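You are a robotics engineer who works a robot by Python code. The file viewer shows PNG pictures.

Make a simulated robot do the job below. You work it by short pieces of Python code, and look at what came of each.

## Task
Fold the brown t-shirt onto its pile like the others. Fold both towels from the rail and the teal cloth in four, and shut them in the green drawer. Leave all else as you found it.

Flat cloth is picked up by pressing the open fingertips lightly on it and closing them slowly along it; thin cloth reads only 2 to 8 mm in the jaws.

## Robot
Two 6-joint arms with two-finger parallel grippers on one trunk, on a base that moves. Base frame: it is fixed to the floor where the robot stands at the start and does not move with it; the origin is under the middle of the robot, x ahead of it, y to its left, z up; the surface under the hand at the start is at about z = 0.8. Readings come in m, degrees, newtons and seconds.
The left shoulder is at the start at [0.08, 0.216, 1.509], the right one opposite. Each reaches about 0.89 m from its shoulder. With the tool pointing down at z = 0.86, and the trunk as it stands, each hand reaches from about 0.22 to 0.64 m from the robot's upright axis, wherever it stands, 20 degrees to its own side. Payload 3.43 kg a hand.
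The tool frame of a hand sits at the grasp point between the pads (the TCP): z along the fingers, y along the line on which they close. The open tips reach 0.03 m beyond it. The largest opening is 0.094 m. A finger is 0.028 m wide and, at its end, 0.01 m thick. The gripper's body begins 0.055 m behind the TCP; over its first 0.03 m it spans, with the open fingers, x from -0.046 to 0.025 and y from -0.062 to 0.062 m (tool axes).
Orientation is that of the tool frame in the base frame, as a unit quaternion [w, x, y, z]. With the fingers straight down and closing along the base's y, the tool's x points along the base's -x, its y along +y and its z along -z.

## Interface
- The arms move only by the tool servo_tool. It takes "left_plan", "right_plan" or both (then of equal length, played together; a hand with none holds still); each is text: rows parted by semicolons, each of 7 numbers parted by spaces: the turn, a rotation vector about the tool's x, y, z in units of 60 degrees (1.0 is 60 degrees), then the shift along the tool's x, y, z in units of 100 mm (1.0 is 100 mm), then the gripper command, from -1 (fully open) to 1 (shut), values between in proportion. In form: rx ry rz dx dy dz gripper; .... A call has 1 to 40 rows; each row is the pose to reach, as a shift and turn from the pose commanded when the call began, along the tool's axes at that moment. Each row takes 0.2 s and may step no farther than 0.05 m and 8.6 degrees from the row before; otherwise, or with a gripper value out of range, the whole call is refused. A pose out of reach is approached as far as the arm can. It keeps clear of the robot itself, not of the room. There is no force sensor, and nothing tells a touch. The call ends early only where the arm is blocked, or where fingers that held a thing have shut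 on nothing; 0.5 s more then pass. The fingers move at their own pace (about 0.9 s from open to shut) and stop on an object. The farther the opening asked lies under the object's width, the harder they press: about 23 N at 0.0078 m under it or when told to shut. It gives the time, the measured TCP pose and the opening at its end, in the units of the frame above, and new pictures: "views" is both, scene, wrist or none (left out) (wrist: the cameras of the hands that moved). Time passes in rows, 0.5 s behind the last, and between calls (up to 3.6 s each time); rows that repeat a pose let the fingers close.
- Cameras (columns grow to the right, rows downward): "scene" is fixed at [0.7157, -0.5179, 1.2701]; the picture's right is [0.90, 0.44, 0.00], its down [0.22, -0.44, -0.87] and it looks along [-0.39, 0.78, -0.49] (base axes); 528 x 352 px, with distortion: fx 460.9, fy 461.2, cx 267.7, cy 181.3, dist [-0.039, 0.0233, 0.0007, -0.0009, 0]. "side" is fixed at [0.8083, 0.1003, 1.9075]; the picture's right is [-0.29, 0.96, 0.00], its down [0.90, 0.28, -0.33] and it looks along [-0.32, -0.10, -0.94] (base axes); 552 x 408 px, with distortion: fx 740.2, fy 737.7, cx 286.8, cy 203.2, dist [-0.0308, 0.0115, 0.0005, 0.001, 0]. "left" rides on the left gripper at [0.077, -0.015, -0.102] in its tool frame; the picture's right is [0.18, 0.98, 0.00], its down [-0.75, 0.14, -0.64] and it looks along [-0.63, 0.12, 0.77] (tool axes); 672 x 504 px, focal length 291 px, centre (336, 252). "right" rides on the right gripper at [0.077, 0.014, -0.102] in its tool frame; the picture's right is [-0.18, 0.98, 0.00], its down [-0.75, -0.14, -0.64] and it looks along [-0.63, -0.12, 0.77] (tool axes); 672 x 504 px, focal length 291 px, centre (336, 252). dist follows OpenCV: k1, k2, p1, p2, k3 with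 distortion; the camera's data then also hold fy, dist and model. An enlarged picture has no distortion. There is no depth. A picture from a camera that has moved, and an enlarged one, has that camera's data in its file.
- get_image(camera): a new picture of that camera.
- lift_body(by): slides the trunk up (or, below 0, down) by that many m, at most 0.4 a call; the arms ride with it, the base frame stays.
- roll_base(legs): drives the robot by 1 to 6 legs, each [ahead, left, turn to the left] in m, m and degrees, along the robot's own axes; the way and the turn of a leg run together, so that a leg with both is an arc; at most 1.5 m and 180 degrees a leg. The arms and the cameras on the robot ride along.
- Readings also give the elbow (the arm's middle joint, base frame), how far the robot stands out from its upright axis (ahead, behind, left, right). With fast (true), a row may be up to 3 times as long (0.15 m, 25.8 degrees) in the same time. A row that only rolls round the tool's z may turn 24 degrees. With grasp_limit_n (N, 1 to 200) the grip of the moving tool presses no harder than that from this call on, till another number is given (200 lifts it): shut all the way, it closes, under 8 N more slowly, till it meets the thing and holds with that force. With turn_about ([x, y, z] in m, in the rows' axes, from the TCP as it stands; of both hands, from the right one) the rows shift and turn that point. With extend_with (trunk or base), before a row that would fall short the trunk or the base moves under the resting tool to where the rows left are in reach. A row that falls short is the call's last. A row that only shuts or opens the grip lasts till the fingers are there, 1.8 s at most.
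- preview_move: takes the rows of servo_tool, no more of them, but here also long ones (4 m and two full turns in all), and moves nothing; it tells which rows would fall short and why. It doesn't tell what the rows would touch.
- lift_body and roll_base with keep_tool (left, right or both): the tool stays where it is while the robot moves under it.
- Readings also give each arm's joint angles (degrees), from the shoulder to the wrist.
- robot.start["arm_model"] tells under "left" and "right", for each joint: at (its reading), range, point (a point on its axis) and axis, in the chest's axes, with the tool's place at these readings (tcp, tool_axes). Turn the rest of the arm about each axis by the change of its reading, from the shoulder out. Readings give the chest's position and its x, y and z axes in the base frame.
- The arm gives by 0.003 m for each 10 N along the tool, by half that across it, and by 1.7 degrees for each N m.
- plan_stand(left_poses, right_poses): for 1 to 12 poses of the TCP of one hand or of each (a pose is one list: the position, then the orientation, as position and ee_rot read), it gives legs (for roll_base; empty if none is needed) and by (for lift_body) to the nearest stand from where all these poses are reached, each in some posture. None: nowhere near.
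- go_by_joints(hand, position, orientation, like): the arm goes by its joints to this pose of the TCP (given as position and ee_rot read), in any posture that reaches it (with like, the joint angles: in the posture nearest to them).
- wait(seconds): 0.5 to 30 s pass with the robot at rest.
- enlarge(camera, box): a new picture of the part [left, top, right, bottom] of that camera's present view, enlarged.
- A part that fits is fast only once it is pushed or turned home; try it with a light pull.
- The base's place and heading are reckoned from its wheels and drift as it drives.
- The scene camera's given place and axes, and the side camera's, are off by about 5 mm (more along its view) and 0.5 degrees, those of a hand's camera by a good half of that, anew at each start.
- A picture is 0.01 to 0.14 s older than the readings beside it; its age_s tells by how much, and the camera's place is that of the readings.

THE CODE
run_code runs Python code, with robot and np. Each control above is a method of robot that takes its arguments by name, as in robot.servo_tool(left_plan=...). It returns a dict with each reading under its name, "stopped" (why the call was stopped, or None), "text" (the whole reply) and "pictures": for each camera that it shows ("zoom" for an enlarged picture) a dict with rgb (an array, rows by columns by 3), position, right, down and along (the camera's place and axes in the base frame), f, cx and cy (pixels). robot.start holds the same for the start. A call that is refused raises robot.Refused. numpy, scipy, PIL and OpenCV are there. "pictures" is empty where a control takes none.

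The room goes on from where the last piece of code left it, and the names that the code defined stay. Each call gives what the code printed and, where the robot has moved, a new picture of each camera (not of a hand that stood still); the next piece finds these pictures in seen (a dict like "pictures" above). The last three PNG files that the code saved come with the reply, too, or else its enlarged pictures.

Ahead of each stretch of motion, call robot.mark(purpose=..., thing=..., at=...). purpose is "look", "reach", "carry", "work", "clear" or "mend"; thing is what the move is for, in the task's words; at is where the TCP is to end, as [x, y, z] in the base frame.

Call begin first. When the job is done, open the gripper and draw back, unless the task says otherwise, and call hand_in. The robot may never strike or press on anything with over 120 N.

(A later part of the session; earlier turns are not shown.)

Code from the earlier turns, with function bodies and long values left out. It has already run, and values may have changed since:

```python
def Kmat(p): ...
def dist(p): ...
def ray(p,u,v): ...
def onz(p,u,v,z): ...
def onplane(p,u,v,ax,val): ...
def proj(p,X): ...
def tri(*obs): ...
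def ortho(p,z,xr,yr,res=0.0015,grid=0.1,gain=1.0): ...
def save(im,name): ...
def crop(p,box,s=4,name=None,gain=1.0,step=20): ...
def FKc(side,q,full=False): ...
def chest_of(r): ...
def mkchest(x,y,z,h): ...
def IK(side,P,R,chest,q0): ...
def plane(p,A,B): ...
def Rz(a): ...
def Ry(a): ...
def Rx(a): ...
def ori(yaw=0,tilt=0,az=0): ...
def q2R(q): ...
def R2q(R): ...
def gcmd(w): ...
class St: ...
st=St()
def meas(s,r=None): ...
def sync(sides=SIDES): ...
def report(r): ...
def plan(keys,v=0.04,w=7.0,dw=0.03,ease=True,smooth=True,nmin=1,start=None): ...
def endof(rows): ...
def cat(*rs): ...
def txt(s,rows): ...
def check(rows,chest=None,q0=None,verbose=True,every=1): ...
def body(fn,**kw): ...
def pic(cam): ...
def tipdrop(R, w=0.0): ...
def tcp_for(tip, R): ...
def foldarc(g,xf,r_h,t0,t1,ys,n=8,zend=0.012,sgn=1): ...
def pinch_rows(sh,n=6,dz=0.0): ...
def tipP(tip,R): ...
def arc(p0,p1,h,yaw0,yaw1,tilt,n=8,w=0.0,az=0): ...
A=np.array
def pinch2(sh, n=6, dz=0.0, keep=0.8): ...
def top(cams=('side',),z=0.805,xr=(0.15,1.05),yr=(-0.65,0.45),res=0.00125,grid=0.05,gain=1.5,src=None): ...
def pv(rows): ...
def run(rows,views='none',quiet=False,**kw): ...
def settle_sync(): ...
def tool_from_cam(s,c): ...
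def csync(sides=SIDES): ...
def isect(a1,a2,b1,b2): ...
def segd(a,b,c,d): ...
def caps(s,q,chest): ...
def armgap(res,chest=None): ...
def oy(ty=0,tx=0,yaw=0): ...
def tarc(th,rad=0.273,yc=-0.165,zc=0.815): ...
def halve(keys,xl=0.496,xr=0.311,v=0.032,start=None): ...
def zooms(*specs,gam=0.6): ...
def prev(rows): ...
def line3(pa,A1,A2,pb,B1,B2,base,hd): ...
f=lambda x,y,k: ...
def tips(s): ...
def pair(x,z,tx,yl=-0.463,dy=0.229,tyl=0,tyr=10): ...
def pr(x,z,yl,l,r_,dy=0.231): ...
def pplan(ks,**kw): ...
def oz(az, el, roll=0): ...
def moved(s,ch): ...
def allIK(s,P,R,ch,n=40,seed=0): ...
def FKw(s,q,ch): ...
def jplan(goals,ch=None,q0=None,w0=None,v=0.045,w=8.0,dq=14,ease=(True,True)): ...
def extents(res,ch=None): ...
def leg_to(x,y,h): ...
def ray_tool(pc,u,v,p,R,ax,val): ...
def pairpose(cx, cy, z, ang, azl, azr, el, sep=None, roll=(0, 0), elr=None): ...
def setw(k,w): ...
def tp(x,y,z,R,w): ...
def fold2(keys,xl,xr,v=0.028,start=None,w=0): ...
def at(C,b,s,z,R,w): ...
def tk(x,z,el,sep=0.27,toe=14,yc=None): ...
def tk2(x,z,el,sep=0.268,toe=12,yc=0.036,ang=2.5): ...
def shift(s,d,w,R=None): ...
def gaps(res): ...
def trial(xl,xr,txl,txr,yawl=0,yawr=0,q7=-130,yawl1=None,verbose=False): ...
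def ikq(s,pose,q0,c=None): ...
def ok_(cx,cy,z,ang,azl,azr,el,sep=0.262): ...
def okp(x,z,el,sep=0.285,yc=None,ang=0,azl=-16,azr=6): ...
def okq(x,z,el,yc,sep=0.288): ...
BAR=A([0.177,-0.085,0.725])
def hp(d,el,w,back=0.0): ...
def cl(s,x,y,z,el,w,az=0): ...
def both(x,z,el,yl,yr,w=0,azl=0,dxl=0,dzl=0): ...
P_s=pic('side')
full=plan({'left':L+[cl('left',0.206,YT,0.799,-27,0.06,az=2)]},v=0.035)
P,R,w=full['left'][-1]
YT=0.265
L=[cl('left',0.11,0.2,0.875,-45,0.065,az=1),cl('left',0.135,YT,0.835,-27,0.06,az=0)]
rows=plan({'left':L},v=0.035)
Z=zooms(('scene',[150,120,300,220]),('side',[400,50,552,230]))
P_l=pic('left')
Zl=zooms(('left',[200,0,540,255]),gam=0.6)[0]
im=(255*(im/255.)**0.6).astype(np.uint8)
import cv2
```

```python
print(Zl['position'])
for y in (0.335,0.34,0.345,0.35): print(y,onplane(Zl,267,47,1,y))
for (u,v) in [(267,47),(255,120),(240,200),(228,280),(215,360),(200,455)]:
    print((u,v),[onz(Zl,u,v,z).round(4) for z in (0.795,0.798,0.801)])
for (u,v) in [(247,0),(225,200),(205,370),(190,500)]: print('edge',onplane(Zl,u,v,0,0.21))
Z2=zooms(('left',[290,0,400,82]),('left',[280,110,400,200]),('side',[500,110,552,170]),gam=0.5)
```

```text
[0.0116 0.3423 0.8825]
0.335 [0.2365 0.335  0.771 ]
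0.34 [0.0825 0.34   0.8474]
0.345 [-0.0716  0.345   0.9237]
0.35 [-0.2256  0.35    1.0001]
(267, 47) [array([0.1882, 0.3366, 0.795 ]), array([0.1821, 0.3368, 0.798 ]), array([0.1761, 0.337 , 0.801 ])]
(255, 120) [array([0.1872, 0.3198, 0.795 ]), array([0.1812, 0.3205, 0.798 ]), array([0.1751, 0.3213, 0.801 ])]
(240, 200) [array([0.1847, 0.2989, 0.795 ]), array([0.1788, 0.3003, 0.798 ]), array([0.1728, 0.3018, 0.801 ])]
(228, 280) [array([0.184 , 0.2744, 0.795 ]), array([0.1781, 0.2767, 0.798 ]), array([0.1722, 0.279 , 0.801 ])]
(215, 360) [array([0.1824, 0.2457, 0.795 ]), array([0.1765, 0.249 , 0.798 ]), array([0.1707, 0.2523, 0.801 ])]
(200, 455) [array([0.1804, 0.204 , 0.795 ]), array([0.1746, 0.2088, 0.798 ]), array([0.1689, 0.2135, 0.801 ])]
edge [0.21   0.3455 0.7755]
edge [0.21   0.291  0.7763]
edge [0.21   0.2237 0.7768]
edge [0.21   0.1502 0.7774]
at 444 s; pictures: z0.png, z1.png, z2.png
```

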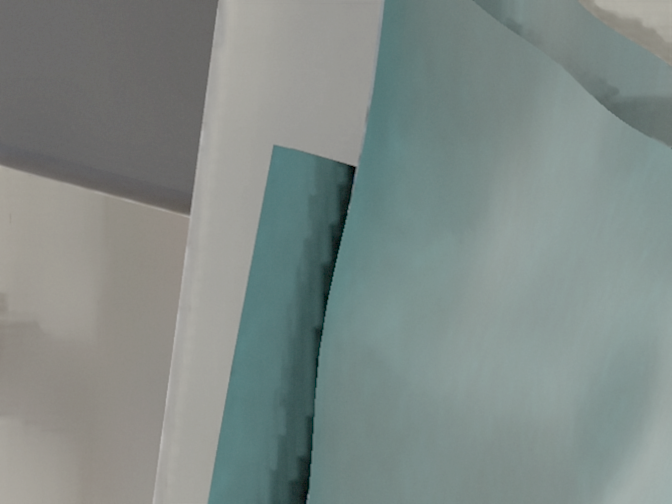

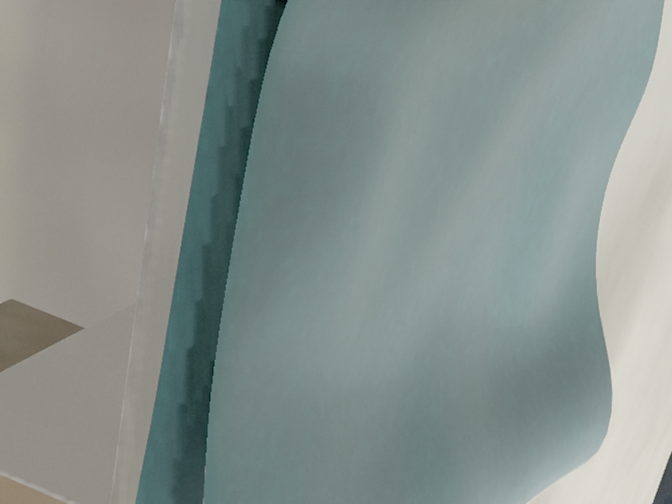

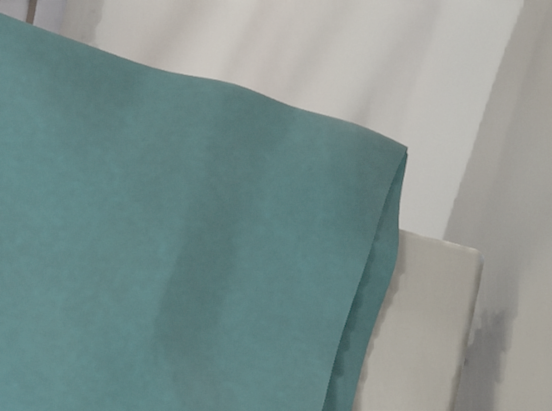

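```python
YT=0.267
robot.mark(purpose='reach',thing='teal cloth',at=[0.179,YT,0.819])
r1=plan({'left':[cl('left',0.208,YT,0.798,-27,0.056)]},v=0.025)
r2=plan({'left':[cl('left',0.206,YT,0.804,-27,0.0)]},dw=0.012,start=endof(r1),ease=False)
rows=cat(r1,r2)
rows['left'].append(rows['left'][-1])
r=run(rows,views='wrist')
Z=zooms(('scene',[150,120,300,220]),('side',[400,50,552,230]))
```

```text
t 445.9 stopped: None base [-0.4314, -0.0471, -0.3] chest [-0.4295, -0.0478, 1.3104]
  left [0.18   0.2659 0.8201] err mm [ 0.7 -1.1  2.5] deg 0.7 w 0.0034 q [15.9, 0.7, 0.0, 89.3, 28.5, -30.3, -122.5] el [-0.309, 0.179, 0.949]
  right [ 0.0531 -0.1699  0.9093] err mm [1.4 0.1 0.5] deg 0.3 w 0.0745 q [-15.4, 6.5, 0.0, 118.5, -4.8, -109.5, -76.9] el [-0.275, -0.243, 0.955]
at 446 s; pictures: scene, left, side, z0.png, z1.png
```

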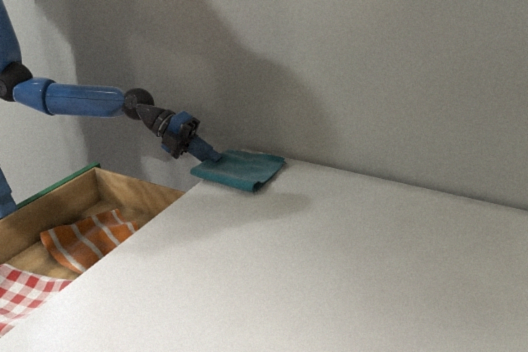

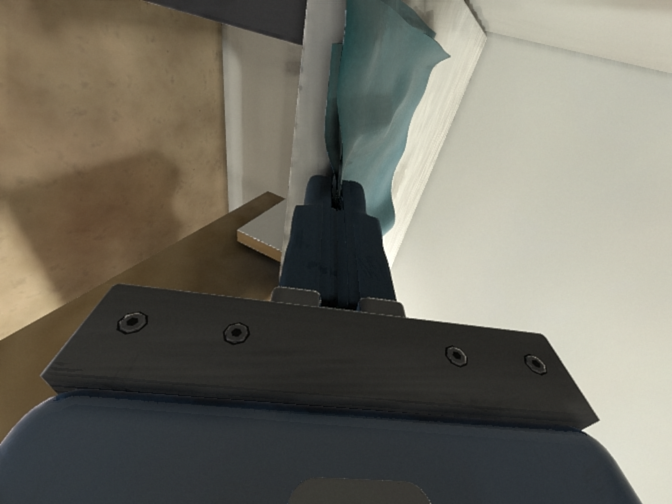

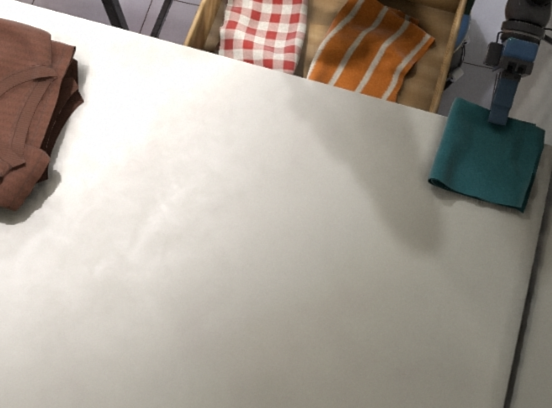

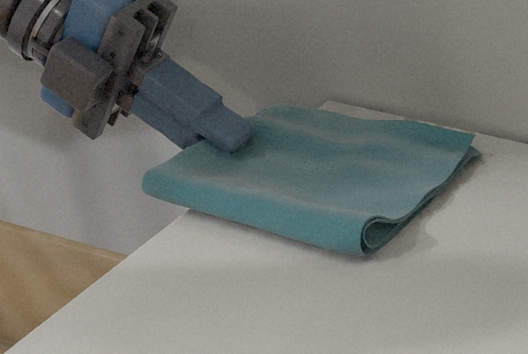

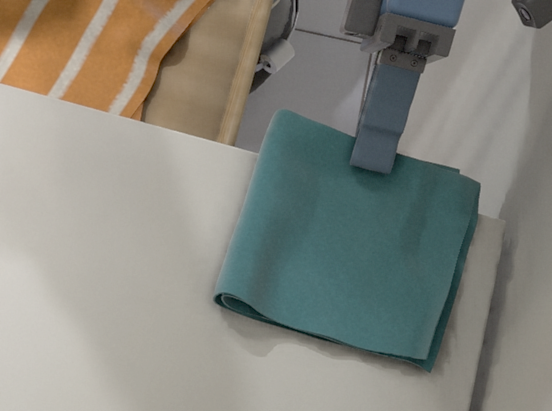

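```python
robot.mark(purpose='carry',thing='teal cloth',at=[0.085,0.04,0.92])
L=[cl('left',0.208,0.265,0.865,-30,0),cl('left',0.185,0.235,0.945,-35,0),cl('left',0.125,0.125,0.955,-42,0,az=-3),cl('left',0.105,0.04,0.90,-45,0,az=-5)]
rows=plan({'left':L},v=0.025,w=5)
res=check(rows)
hold={'left':rows['left'],'right':[(*st.cmd['right'],st.w['right'])]*len(rows['left'])}
print(armgap(check(hold,verbose=False)))
if prev(rows):
    r=run(rows,views='wrist')
    Z=zooms(('scene',[20,80,260,300]),('side',[260,0,500,180]))
```

```text
left n 17 maxerr 0.0 bad [] 
  qmin [ -21.   -4.    0.   91.  -12.  -80. -120.] qmax [ 16.   3.   0. 129.  26. -34. -75.] maxstep 6.0 
  elbow min [-0.34  0.16  0.95] max [-0.29  0.18  0.95]
arm gap (np.float64(0.119), 16, 'body', 'body')
0.119
PREVIEW: every row is in reach
t 449.9 stopped: None base [-0.4314, -0.0471, -0.3] chest [-0.4291, -0.0477, 1.3104]
  left [0.0835 0.0407 0.9212] err mm [-0.4 -1.1 -0. ] deg 0.6 w 0.0034 q [-21.7, -4.0, 0.0, 122.4, -12.5, -74.6, -74.5] el [-0.338, 0.163, 0.947]
  right [ 0.0534 -0.1697  0.9092] err mm [1.7 0.3 0.4] deg 0.2 w 0.0745 q [-15.4, 6.5, 0.0, 118.5, -4.8, -109.5, -76.9] el [-0.275, -0.243, 0.955]
at 451 s; pictures: scene, left, side, z0.png, z1.png
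```

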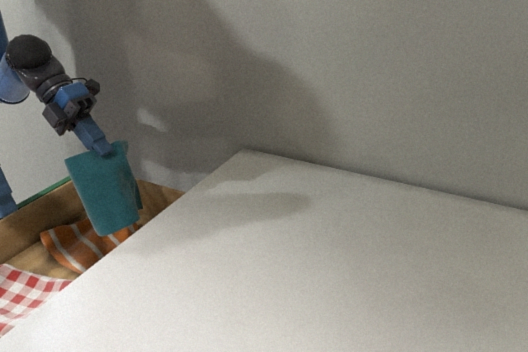

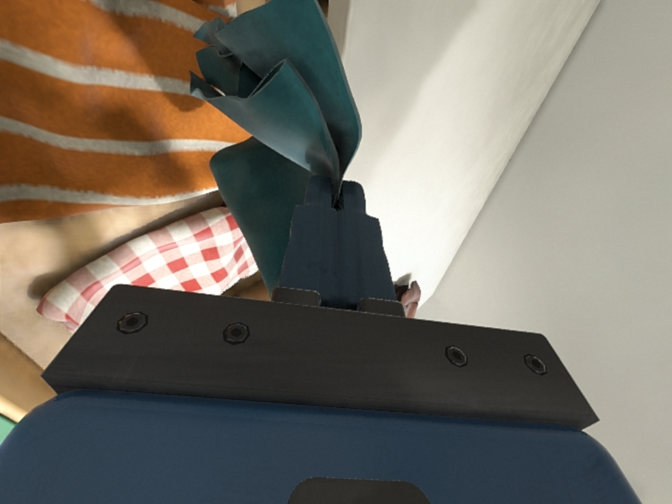

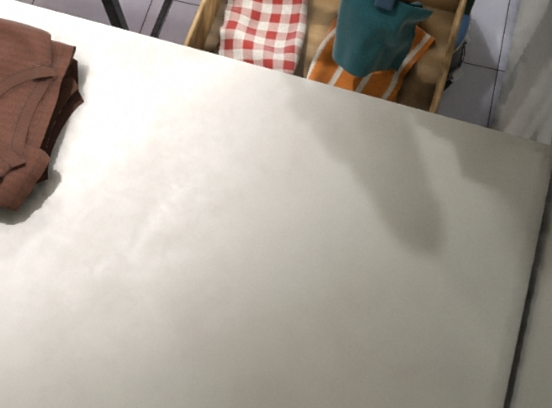

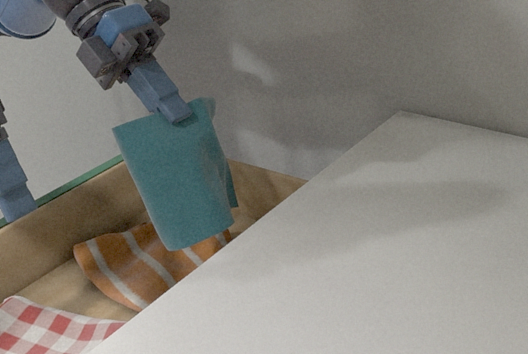

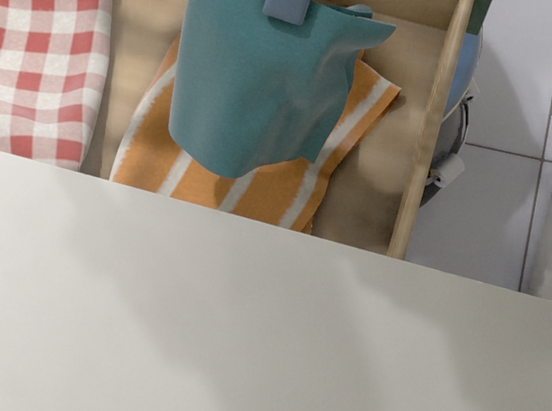

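```python
P_l=pic('left'); P_r=pic('right')
Z=zooms(('left',[150,0,450,225]),('scene',[45,130,165,250]),('side',[320,0,440,90]),gam=0.55)
```

```text
at 451 s; pictures: z0.png, z1.png, z2.png
```

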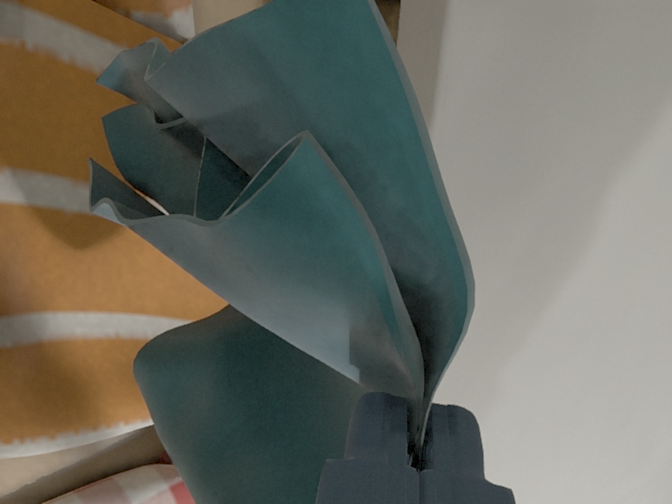

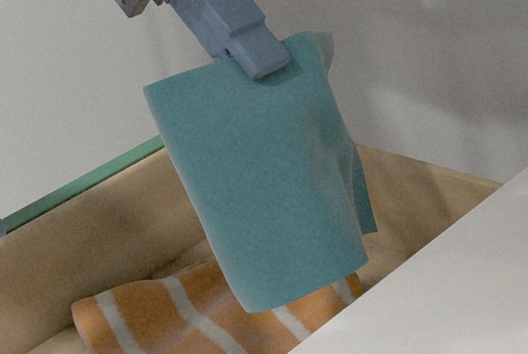

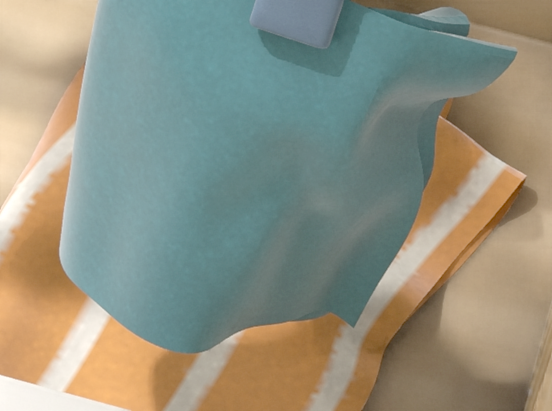

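```python
save((255*(P_r['rgb']/255.)**0.7).astype(np.uint8),'r.png')
```

```text
at 451 s; pictures: r.png
```

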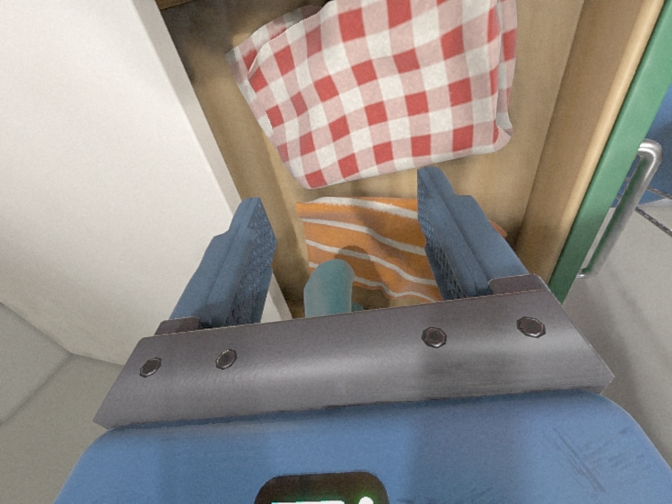

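```python
print('top hem-left',tri((Z[2],355,326),(Z[1],376,232)), tri((Z[2],355,326),(Z[1],376,232),(Z[0],98,82)))
print('lower near-left',tri((Z[2],467,25),(Z[0],303,133)))
print('top near-left',tri((Z[2],516,50),(Z[1],332,36)))
print('hem right',tri((Z[2],62,268),(Z[1],243,308),(Z[0],136,365)))
print('hem mid',tri((Z[2],195,352),(Z[1],355,270)))
print('near right',tri((Z[1],144,88),(pic('side'),341,-8)))
for (u,v) in [(92,160),(92,208),(105,117),(98,82),(150,195),(197,215),(222,217),(148,80),(195,40)]:
    print((u,v),[onz(Z[0],u,v,z).round(3) for z in (0.755,0.77,0.80,0.83)])
print(Z[0]['position'])
```

```text
top hem-left (array([0.123 , 0.0939, 0.7531]), [0.0, 0.0]) (array([0.1182, 0.0915, 0.7493]), [0.0032, 0.0057, 0.0083])
lower near-left (array([0.077 , 0.1035, 0.8934]), [0.0007, 0.0007])
top near-left (array([0.0796, 0.1231, 0.8862]), [0.0026, 0.0026])
hem right (array([ 0.1144, -0.0172,  0.7442]), [0.0126, 0.0125, 0.0088])
hem mid (array([0.1568, 0.037 , 0.7644]), [0.002, 0.002])
near right (array([ 0.0939, -0.0322,  0.9124]), [0.0098, 0.0098])
(92, 160) [array([0.105, 0.067, 0.755]), array([0.098, 0.07 , 0.77 ]), array([0.085, 0.078, 0.8  ]), array([0.073, 0.086, 0.83 ])]
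(92, 208) [array([0.102, 0.053, 0.755]), array([0.096, 0.058, 0.77 ]), array([0.083, 0.068, 0.8  ]), array([0.071, 0.077, 0.83 ])]
(105, 117) [array([0.111, 0.077, 0.755]), array([0.104, 0.081, 0.77 ]), array([0.09 , 0.087, 0.8  ]), array([0.077, 0.093, 0.83 ])]
(98, 82) [array([0.111, 0.086, 0.755]), array([0.104, 0.089, 0.77 ]), array([0.09 , 0.094, 0.8  ]), array([0.077, 0.099, 0.83 ])]
(150, 195) [array([0.122, 0.055, 0.755]), array([0.114, 0.06 , 0.77 ]), array([0.099, 0.069, 0.8  ]), array([0.084, 0.079, 0.83 ])]
(197, 215) [array([0.138, 0.048, 0.755]), array([0.129, 0.053, 0.77 ]), array([0.112, 0.063, 0.8  ]), array([0.095, 0.073, 0.83 ])]
(222, 217) [array([0.148, 0.046, 0.755]), array([0.139, 0.051, 0.77 ]), array([0.12 , 0.062, 0.8  ]), array([0.102, 0.072, 0.83 ])]
(148, 80) [array([0.126, 0.086, 0.755]), array([0.118, 0.089, 0.77 ]), array([0.103, 0.094, 0.8  ]), array([0.087, 0.099, 0.83 ])]
(195, 40) [array([0.143, 0.096, 0.755]), array([0.134, 0.098, 0.77 ]), array([0.116, 0.102, 0.8  ]), array([0.099, 0.106, 0.83 ])]
[0.0083 0.1256 0.982 ]
at 451 s; pictures: none, as the robot has not moved
```

```python
robot.mark(purpose='carry',thing='teal cloth (lay it on the orange towel)',at=[0.043,0.038,0.825])
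L=[cl('left',0.145,0.075,0.878,-46,0,az=-5),cl('left',0.15,0.08,0.848,-46,0,az=-5),cl('left',0.105,0.052,0.828,-48,0,az=-5),cl('left',0.06,0.036,0.80,-52,0,az=-5)]
rows=plan({'left':L},v=0.014,w=4)
res=check(rows)
if prev(rows):
    r=run(rows,views='wrist')
    Z=zooms(('scene',[20,140,180,300]),('side',[300,0,460,120]))
```

```text
left n 16 maxerr 0.0 bad [] 
  qmin [-24. -10.   0. 110. -13. -75. -82.] qmax [-12.  -0.   0. 122.  -6. -65. -70.] maxstep 2.0 
  elbow min [-0.37  0.16  0.95] max [-0.31  0.18  0.95]
PREVIEW: every row is in reach
t 454.5 stopped: None base [-0.4314, -0.0471, -0.3] chest [-0.4292, -0.0477, 1.3104]
  left [0.0424 0.0367 0.8241] err mm [ 0.8 -0.9  0.5] deg 0.6 w 0.0034 q [-24.4, -10.1, 0.0, 113.5, -13.3, -67.1, -69.0] el [-0.374, 0.179, 0.947]
  right [ 0.0533 -0.1698  0.9092] err mm [1.6 0.2 0.4] deg 0.3 w 0.0745 q [-15.4, 6.5, 0.0, 118.5, -4.8, -109.5, -76.9] el [-0.275, -0.243, 0.955]
at 455 s; pictures: scene, left, side, z0.png, z1.png
```

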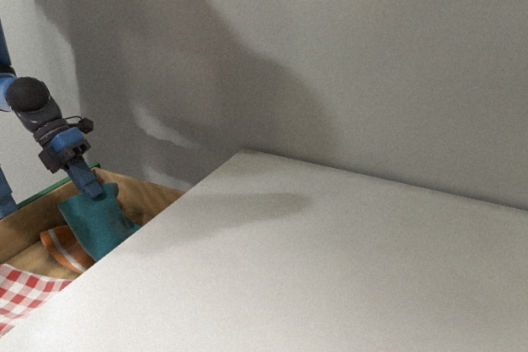

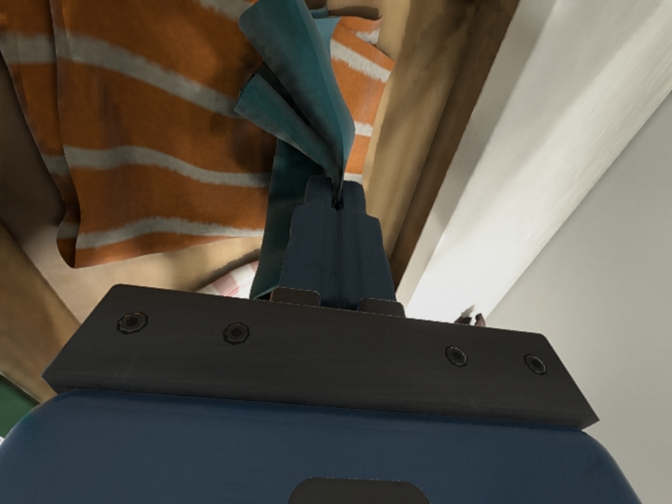

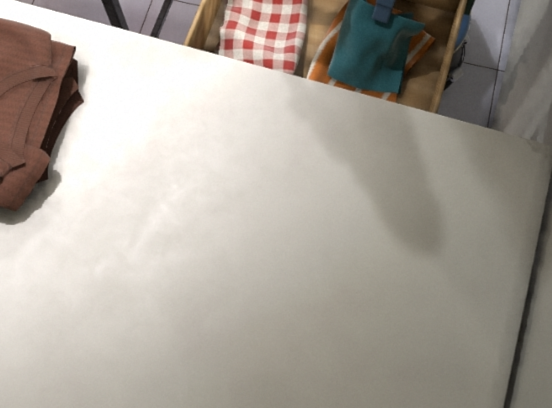

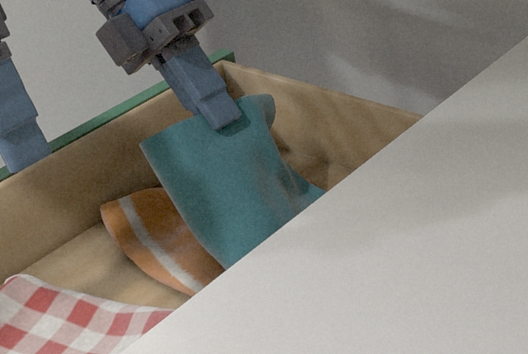

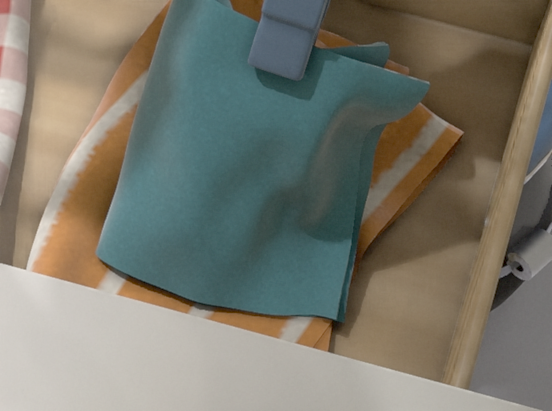

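```python
robot.mark(purpose='carry',thing='teal cloth (lay it on the orange towel)',at=[0.006,0.031,0.745])
L=[cl('left',0.028,0.032,0.755,-60,0,az=-5),cl('left',0.016,0.03,0.717,-70,0,az=-5)]
rows=plan({'left':L},v=0.016,w=4)
res=check(rows)
if prev(rows):
    r=run(rows,views='wrist')
    Z=zooms(('scene',[20,140,180,300]),('side',[300,0,460,120]))
```

```text
left n 7 maxerr 0.0 bad [] 
  qmin [-26. -11.   0. 102. -13. -76. -70.] qmax [-24.  -7.   0. 113.  -7. -68. -68.] maxstep 3.0 
  elbow min [-0.38  0.17  0.95] max [-0.35  0.18  0.95]
PREVIEW: every row is in reach
t 456.6 stopped: None base [-0.4314, -0.0471, -0.3] chest [-0.4291, -0.0478, 1.3104]
  left [0.0071 0.0295 0.7454] err mm [ 1.3 -1.4  0.2] deg 0.6 w 0.0034 q [-25.0, -6.6, 0.0, 101.7, -7.4, -76.2, -69.3] el [-0.353, 0.17, 0.946]
  right [ 0.0533 -0.1698  0.9092] err mm [1.6 0.2 0.4] deg 0.3 w 0.0745 q [-15.4, 6.5, 0.0, 118.5, -4.8, -109.5, -76.9] el [-0.275, -0.243, 0.955]
at 457 s; pictures: scene, left, side, z0.png, z1.png
```

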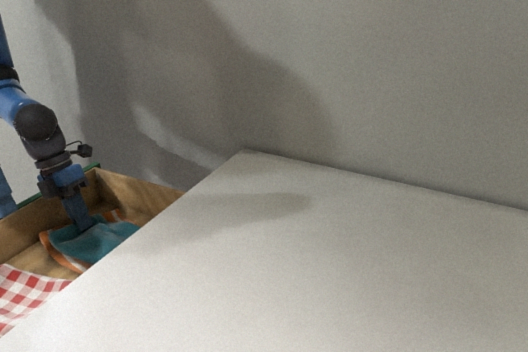

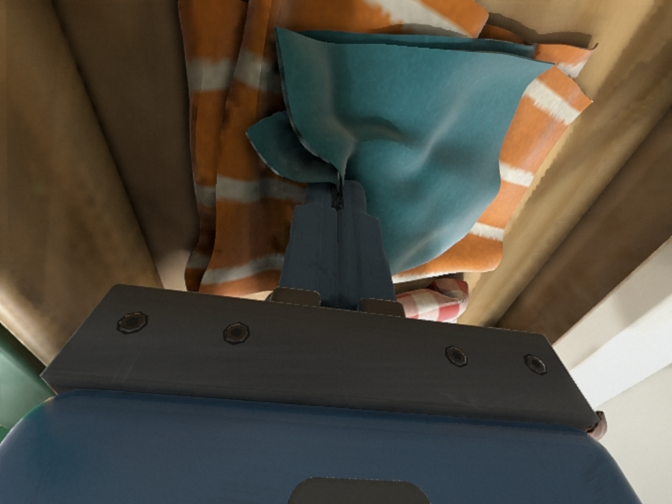

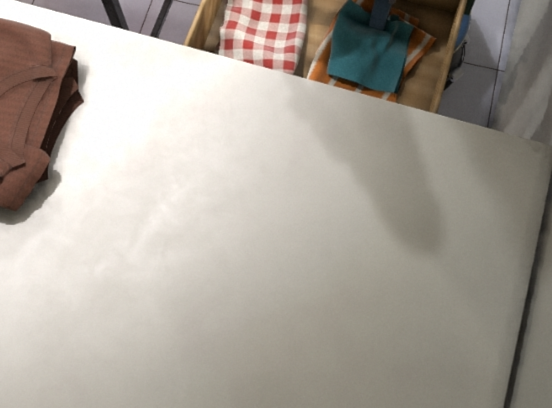

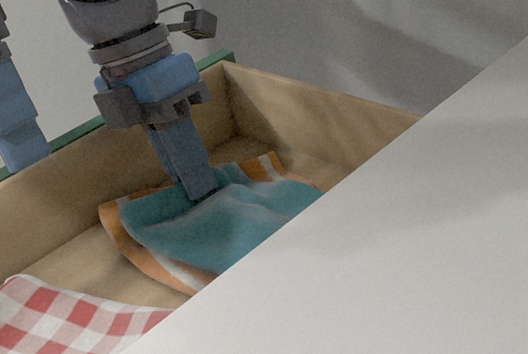

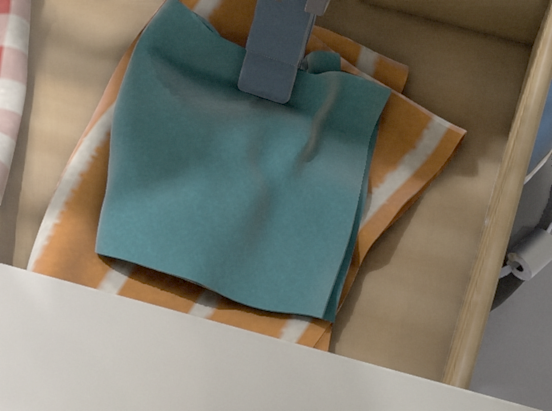

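```python
Z=zooms(('left',[210,10,450,190]),('side',[365,0,435,52]),('scene',[55,195,135,255]),gam=0.55)
```

```text
at 457 s; pictures: z0.png, z1.png, z2.png
```

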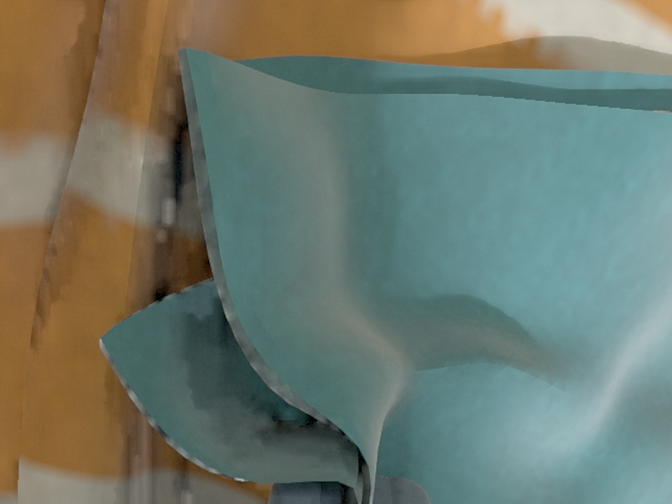

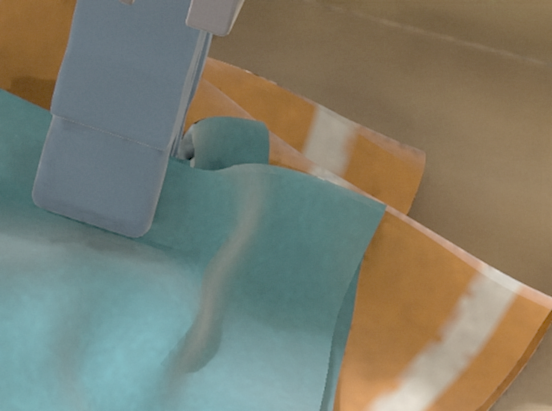

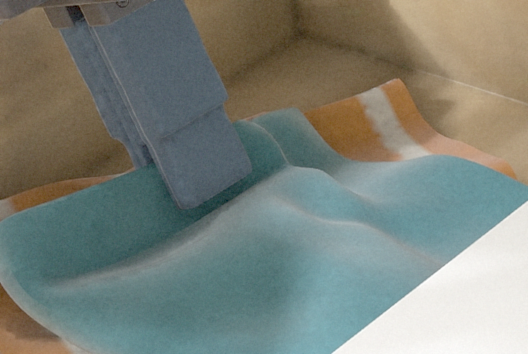

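```python
print(Z[0]['position'])
for z in (0.695,0.70,0.71,0.72): print(z,onz(Z[0],100,342,z).round(4),onz(Z[0],215,280,z).round(4))
print('top corner',tri((Z[0],183,48),(Z[1],385,207)))
print('roll',[onz(Z[1],268,128,z).round(4) for z in (0.70,0.715,0.73)],[onz(Z[1],200,120,z).round(4) for z in (0.715,0.73)])
print('as corner?',tri((Z[0],100,342),(Z[1],265,125)))
```

```text
[-0.0345  0.1109  0.836 ]
0.695 [-0.0219  0.0601  0.695 ] [-0.0027  0.0696  0.695 ]
0.7 [-0.0223  0.0619  0.7   ] [-0.0038  0.0711  0.7   ]
0.71 [-0.0232  0.0655  0.71  ] [-0.0061  0.074   0.71  ]
0.72 [-0.0241  0.0691  0.72  ] [-0.0084  0.0769  0.72  ]
top corner (array([-0.009 ,  0.0998,  0.7054]), [0.0006, 0.0006])
roll [array([-0.026 ,  0.0667,  0.7   ]), array([-0.0157,  0.0671,  0.715 ]), array([-0.0053,  0.0675,  0.73  ])] [array([-0.013 ,  0.0509,  0.715 ]), array([-0.0027,  0.0515,  0.73  ])]
as corner? (array([-0.0226,  0.0651,  0.7066]), [0.0009, 0.0009])
at 457 s; pictures: none, as the robot has not moved
```

```python
robot.mark(purpose='mend',thing='teal cloth (roll out its curled corner)',at=[0.007,0.021,0.741])
L=[cl('left',0.028,0.036,0.752,-64,0,az=-5),cl('left',0.034,0.06,0.752,-62,0,az=-5),cl('left',0.028,0.05,0.728,-65,0,az=-5),cl('left',0.016,0.02,0.712,-72,0,az=-5)]
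rows=plan({'left':L},v=0.014,w=4)
res=check(rows)
if prev(rows):
    r=run(rows,views='wrist')
    Z=zooms(('left',[190,0,450,195]),('side',[300,0,460,120]),gam=0.55)
```

```text
left n 11 maxerr 0.0 bad [] 
  qmin [-26. -10.   0. 100.  -8. -78. -74.] qmax [-20.  -5.   0. 109.  -6. -72. -69.] maxstep 2.0 
  elbow min [-0.37  0.17  0.95] max [-0.34  0.18  0.95]
PREVIEW: every row is in reach
t 459.4 stopped: None base [-0.4314, -0.0471, -0.3] chest [-0.4292, -0.0477, 1.3104]
  left [0.0073 0.0198 0.7408] err mm [ 0.5 -1.   0.3] deg 0.6 w 0.0034 q [-26.2, -5.0, 0.0, 99.7, -7.2, -77.7, -68.2] el [-0.344, 0.165, 0.946]
  right [ 0.0533 -0.1698  0.9092] err mm [1.6 0.2 0.4] deg 0.3 w 0.0745 q [-15.4, 6.5, 0.0, 118.5, -4.8, -109.5, -76.9] el [-0.275, -0.243, 0.955]
at 459 s; pictures: scene, left, side, z0.png, z1.png
```

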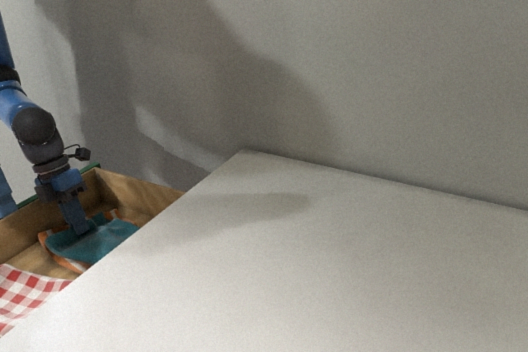

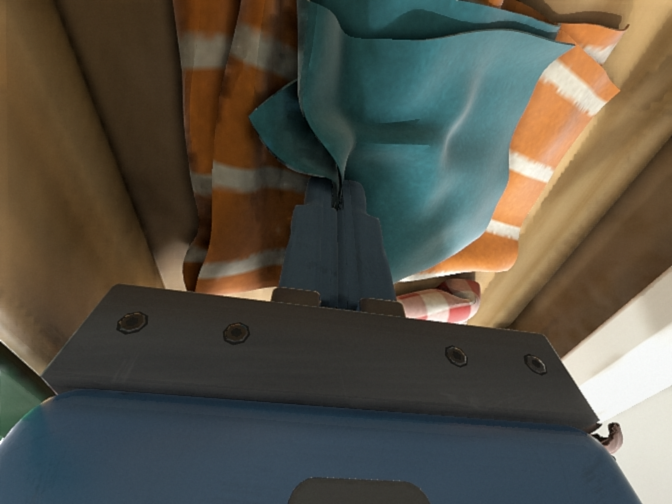

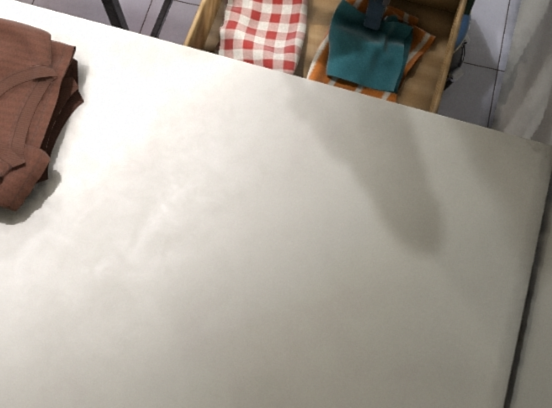

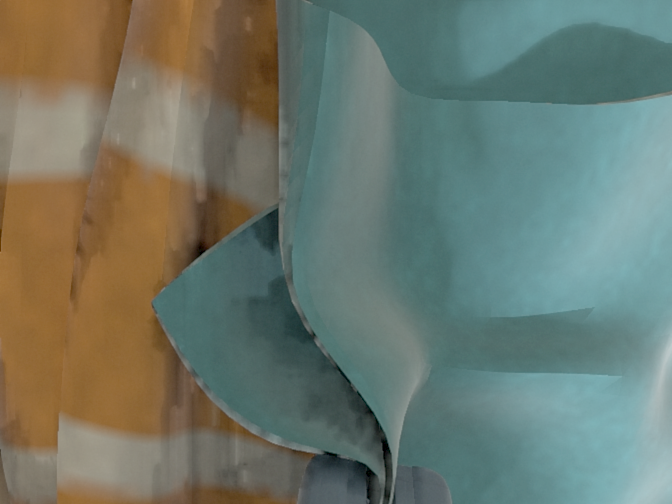

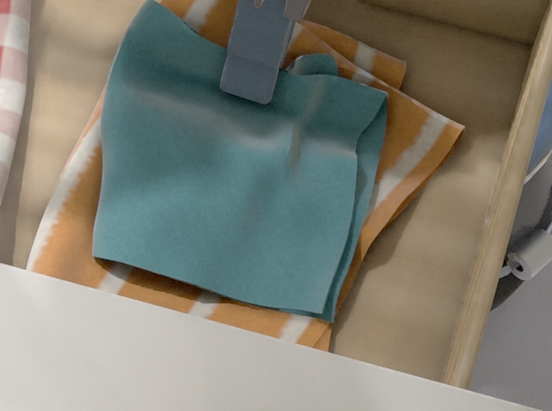

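```python
robot.mark(purpose='clear',thing='teal cloth',at=[0.0,0.03,0.88])
L=[cl('left',0.011,0.018,0.719,-76,0.035,az=-5),cl('left',-0.002,0.016,0.745,-80,0.045,az=-5),cl('left',0.01,0.04,0.86,-68,0.05,az=-3)]
r1=plan({'left':L[:1]},v=0.014,w=4,dw=0.012,ease=False)
r2=plan({'left':L[1:]},v=0.025,w=5,start=endof(r1))
rows=cat(r1,r2)
res=check(rows)
if prev(rows):
    r=run(rows,views='wrist')
    Z=zooms(('left',[120,0,450,248]),('side',[300,0,460,120]),('scene',[20,180,160,285]),gam=0.6)
```

```text
left n 11 maxerr 0.0 bad [] 
  qmin [ -26.   -5.    0.  100.   -8. -100.  -71.] qmax [-24.  -3.   0. 126.  -4. -80. -69.] maxstep 6.0 
  elbow min [-0.34  0.16  0.95] max [-0.33  0.17  0.95]
PREVIEW: every row is in reach
t 462.0 stopped: None base [-0.4314, -0.0471, -0.3] chest [-0.429, -0.0477, 1.3104]
  left [-0.0009  0.0396  0.8879] err mm [ 0.3 -1.   0.1] deg 0.4 w 0.0487 q [-24.8, -4.8, 0.0, 125.8, -8.6, -100.1, -71.1] el [-0.343, 0.165, 0.946]
  right [ 0.0534 -0.1698  0.9091] err mm [1.7 0.2 0.3] deg 0.2 w 0.0745 q [-15.4, 6.5, 0.0, 118.5, -4.8, -109.5, -76.9] el [-0.275, -0.243, 0.955]
at 462 s; pictures: scene, left, side, z0.png, z1.png, z2.png
```

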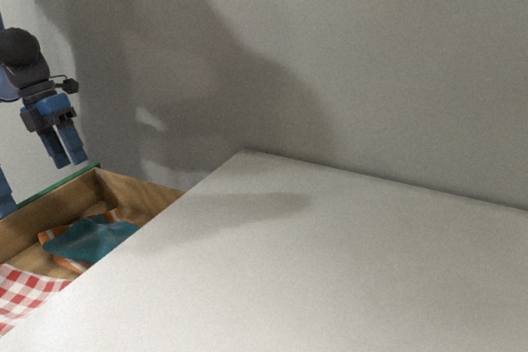

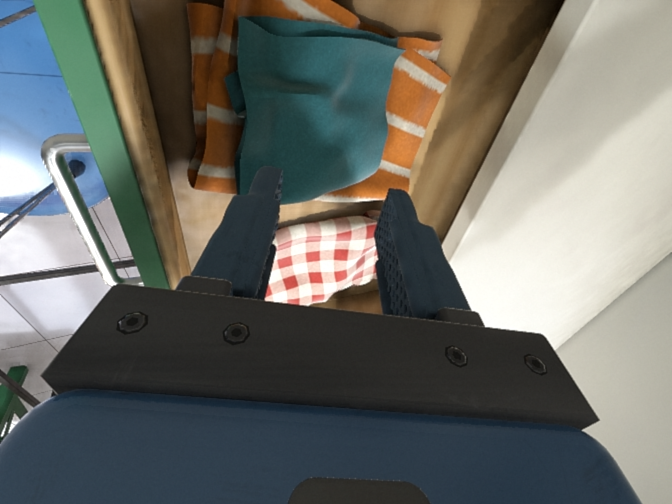

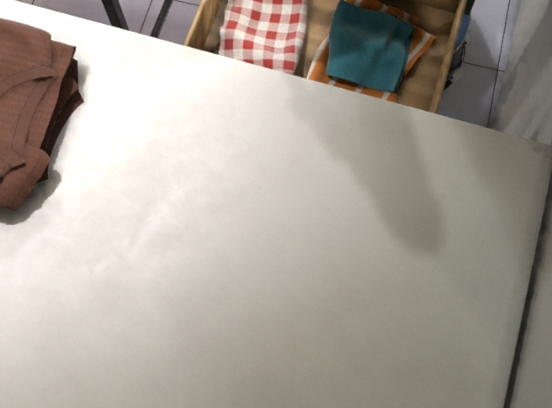

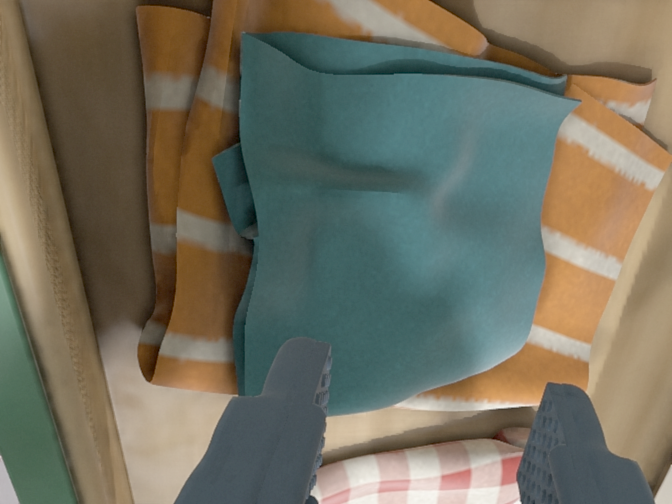

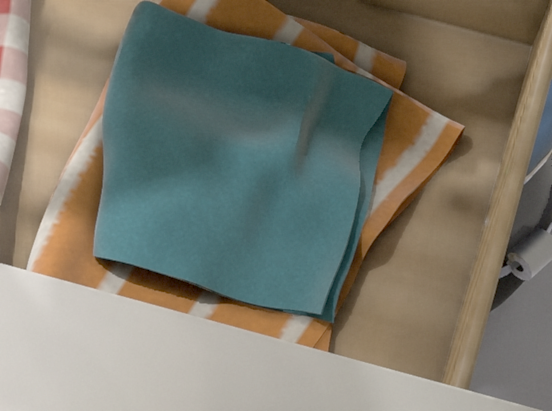

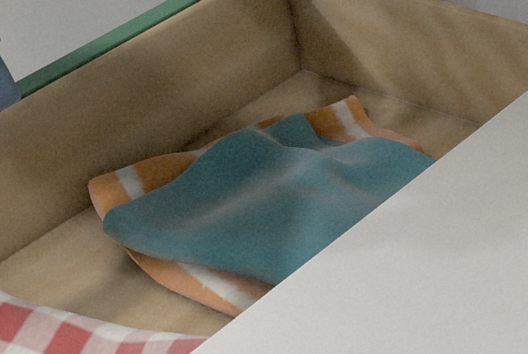

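```python
P_l=pic('left'); P_r=pic('right')
print('hump',tri((Z[2],243,128),(Z[0],255,200)))
for (u,v) in [(62,178),(80,215),(103,262)]: print('bar L',onz(P_l,u,v,0.725))
for (u,v) in [(640,175),(620,215),(600,250)]: print('bar R',onz(P_r,u,v,0.725))
print('BAR',BAR)
D0=0.316
Rk=[cl('right',-0.07,-0.12,0.865,-74,0.05),hp(D0,-76,0.034,back=0.07),hp(D0,-76,0.03)]
Lk=[cl('left',0.015,0.12,0.89,-62,0.06),cl('left',0.02,0.17,0.91,-56,0.07),cl('left',0.02,0.18,0.915,-55,0.075)]
ra=plan({'left':Lk,'right':Rk},v=0.03)
rb=plan({'right':[hp(0.26,-63,0),hp(0.16,-47,0),hp(0.03,-36,0),hp(-0.01,-35,0)]},v=0.025,start={'right':hp(D0,-76,0)})
res=check(ra); print(armgap(res)); prev(ra)
rb2={'right':rb['right'],'left':[ra['left'][-1]]*len(rb['right'])}
res2=check(rb2,q0={s+'':res[s][0][-1] for s in res}); print(armgap(res2))
```

```text
hump (array([-0.0112,  0.0515,  0.7155]), [0.0002, 0.0002])
bar L [-0.1457 -0.0045  0.725 ]
bar L [-0.1464 -0.0369  0.725 ]
bar L [-0.1474 -0.0884  0.725 ]
bar R [-0.1445 -0.0996  0.725 ]
bar R [-0.1448 -0.0604  0.725 ]
bar R [-0.1432 -0.0187  0.725 ]
BAR [ 0.177 -0.085  0.725]
left n 13 maxerr 0.0 bad [] 
  qmin [ -23.  -13.    0.  127.   -8. -100.  -92.] qmax [  3.  -5.   0. 139.   2. -91. -72.] maxstep 3.0 
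  elbow min [-0.39  0.17  0.95] max [-0.35  0.17  0.95]
right n 13 maxerr 0.0 bad [] 
  qmin [ -52.  -20.    0.  112.  -11. -111.  -76.] qmax [-17.   4.   0. 134.  -5. -84. -40.] maxstep 5.0 
  elbow min [-0.41 -0.33  0.95] max [-0.29 -0.24  0.96]
arm gap (np.float64(0.118), 0, 'body', 'body')
0.118
PREVIEW: every row is in reach
right n 14 maxerr 0.0 bad [] 
  qmin [-48. -18.   0.  66. -43. -81. -41.] qmax [-27.  10.   0. 111. -13. -32. -35.] maxstep 5.0 
  elbow min [-0.4  -0.32  0.95] max [-0.26 -0.22  0.96]
left n 14 maxerr 0.0 bad [] 
  qmin [  3. -13.   0. 139.   2. -91. -92.] qmax [  3. -13.   0. 139.   2. -91. -92.] maxstep 0.0 
  elbow min [-0.39  0.17  0.95] max [-0.39  0.17  0.95]
arm gap (np.float64(0.188), 0, 'fore', 'fore')
0.188
at 462 s; pictures: scene, side
```

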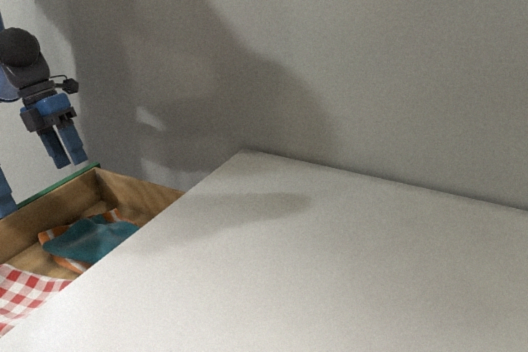

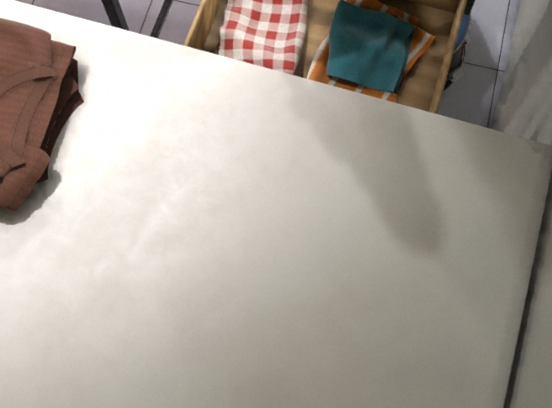

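```python
D0=0.319
robot.mark(purpose='reach',thing='green drawer handle',at=list(map(float,hp(D0,-76,0.032,back=0.05)[0].round(3))))
Rk=[cl('right',-0.07,-0.12,0.865,-74,0.05),hp(D0,-76,0.036,back=0.085),hp(D0,-76,0.032,back=0.045)]
Lk=[cl('left',0.02,0.12,0.89,-62,0.06),cl('left',0.035,0.17,0.905,-56,0.07),cl('left',0.04,0.18,0.91,-55,0.075)]
ra=plan({'left':Lk,'right':Rk},v=0.03)
for P,R,w in ra['right']: print((P+R@A([0,0,0.03])).round(3),round(w,3))
res=check(ra); print(armgap(res))
if prev(ra):
    r=run(ra,views='wrist')
    P_r=r['pictures']['right']
```

```text
[ 0.047 -0.165  0.88 ] 0.073
[ 0.02  -0.155  0.879] 0.068
[-0.006 -0.145  0.876] 0.063
[-0.032 -0.135  0.872] 0.058
[-0.058 -0.125  0.868] 0.052
[-0.084 -0.114  0.861] 0.048
[-0.108 -0.105  0.849] 0.045
[-0.131 -0.096  0.834] 0.042
[-0.15  -0.088  0.814] 0.039
[-0.158 -0.085  0.788] 0.036
[-0.153 -0.085  0.764] 0.033
[-0.149 -0.085  0.752] 0.032
left n 12 maxerr 0.0 bad [] 
  qmin [ -23.  -10.    0.  127.   -8. -100.  -92.] qmax [  3.  -5.   0. 136.   2. -91. -72.] maxstep 3.0 
  elbow min [-0.38  0.17  0.95] max [-0.35  0.17  0.95]
right n 12 maxerr 0.0 bad [] 
  qmin [ -53.  -20.    0.  121.  -12. -111.  -76.] qmax [-17.   5.   0. 134.  -5. -92. -39.] maxstep 5.0 
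  elbow min [-0.41 -0.34  0.95] max [-0.29 -0.24  0.96]
arm gap (np.float64(0.118), 0, 'body', 'body')
0.118
PREVIEW: every row is in reach
t 464.9 stopped: None base [-0.4314, -0.0471, -0.3] chest [-0.4294, -0.0478, 1.3104]
  left [0.0222 0.1783 0.9353] err mm [-0.6 -1.7  0.7] deg 0.3 w 0.0736 q [2.4, -9.9, 0.0, 135.7, 1.1, -90.7, -92.0] el [-0.375, 0.167, 0.947]
  right [-0.1545 -0.0849  0.7809] err mm [ 1.5  0.1 -0.4] deg 0.4 w 0.0331 q [-51.2, -20.0, 0.0, 120.6, -11.2, -91.6, -40.2] el [-0.406, -0.333, 0.957]
at 465 s; pictures: scene, right, left, side
```

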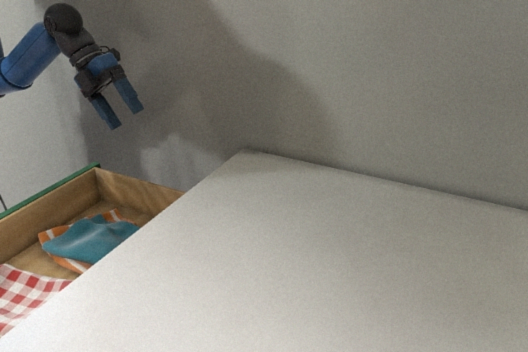

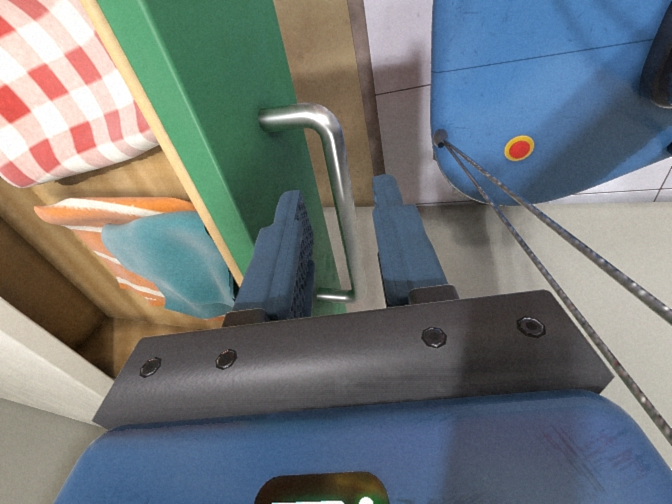

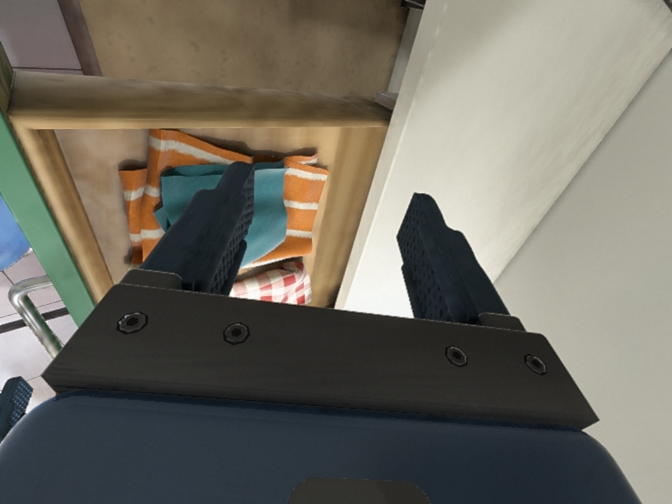

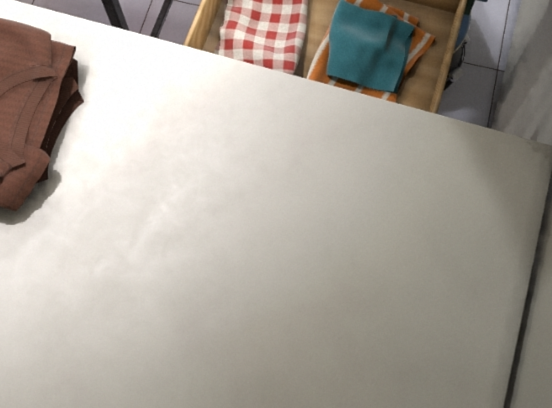

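```python
xs=[onz(P_r,u,v,0.725) for (u,v) in [(336,160),(344,210),(352,260)]]; print(xs)
D0=float(np.clip(0.177-np.mean([x[0] for x in xs]),0.314,0.322)); print(D0)
robot.mark(purpose='reach',thing='green drawer handle',at=list(map(float,hp(D0,-76,0)[0].round(3))))
r1=plan({'right':[hp(D0,-76,0.03)]},v=0.02)
r2={'right':[hp(D0,-76,0.0)]}
r=run(cat(r1,r2))
wd=r['right_width']; print('width',wd)
assert 0.009<wd<0.015
robot.mark(purpose='work',thing='green drawer (push it shut)',at=list(map(float,hp(0.02,-35,0)[0].round(3))))
rb=plan({'right':[hp(0.26,-63,0),hp(0.16,-47,0),hp(0.02,-35,0)]},v=0.018,w=4)
if prev(rb):
    r=run(rb,views='wrist')
    P,R=meas('right'); print('bar by hand',P+R[:,2]*0.013)
```

```text
[array([-0.1433, -0.0987,  0.725 ]), array([-0.1422, -0.0655,  0.725 ]), array([-0.1409, -0.0225,  0.725 ])]
0.3191429141778499
t 466.8 stopped: None base [-0.4312, -0.0471, -0.3] chest [-0.4286, -0.0478, 1.3105]
  left [0.0228 0.1783 0.9351] err mm [ 0.  -1.7  0.5] deg 0.3 w 0.0736 q [2.4, -9.9, 0.0, 135.7, 1.1, -90.7, -92.0] el [-0.375, 0.167, 0.947]
  right [-0.1421 -0.0852  0.7377] err mm [ 3.2 -0.2  0.1] deg 0.6 w 0.0118 q [-49.0, -18.8, 0.0, 112.0, -11.0, -83.7, -40.7] el [-0.404, -0.325, 0.956]
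width 0.0118
PREVIEW: every row is in reach
t 470.8 stopped: None base [-0.4314, -0.0471, -0.3] chest [-0.431, -0.0486, 1.3104]
  left [0.0211 0.1777 0.9361] err mm [-1.7 -2.3  1.5] deg 0.4 w 0.0736 q [2.4, -9.9, 0.0, 135.7, 1.1, -90.7, -92.0] el [-0.375, 0.167, 0.947]
  right [ 0.1408 -0.0891  0.7308] err mm [-5.6 -4.1 -1.7] deg 0.8 w 0.0118 q [-28.5, 4.8, 0.0, 73.2, -42.6, -35.3, -35.4] el [-0.291, -0.232, 0.953]
bar by hand [ 0.1514 -0.0892  0.7232]
at 471 s; pictures: scene, right, side
```

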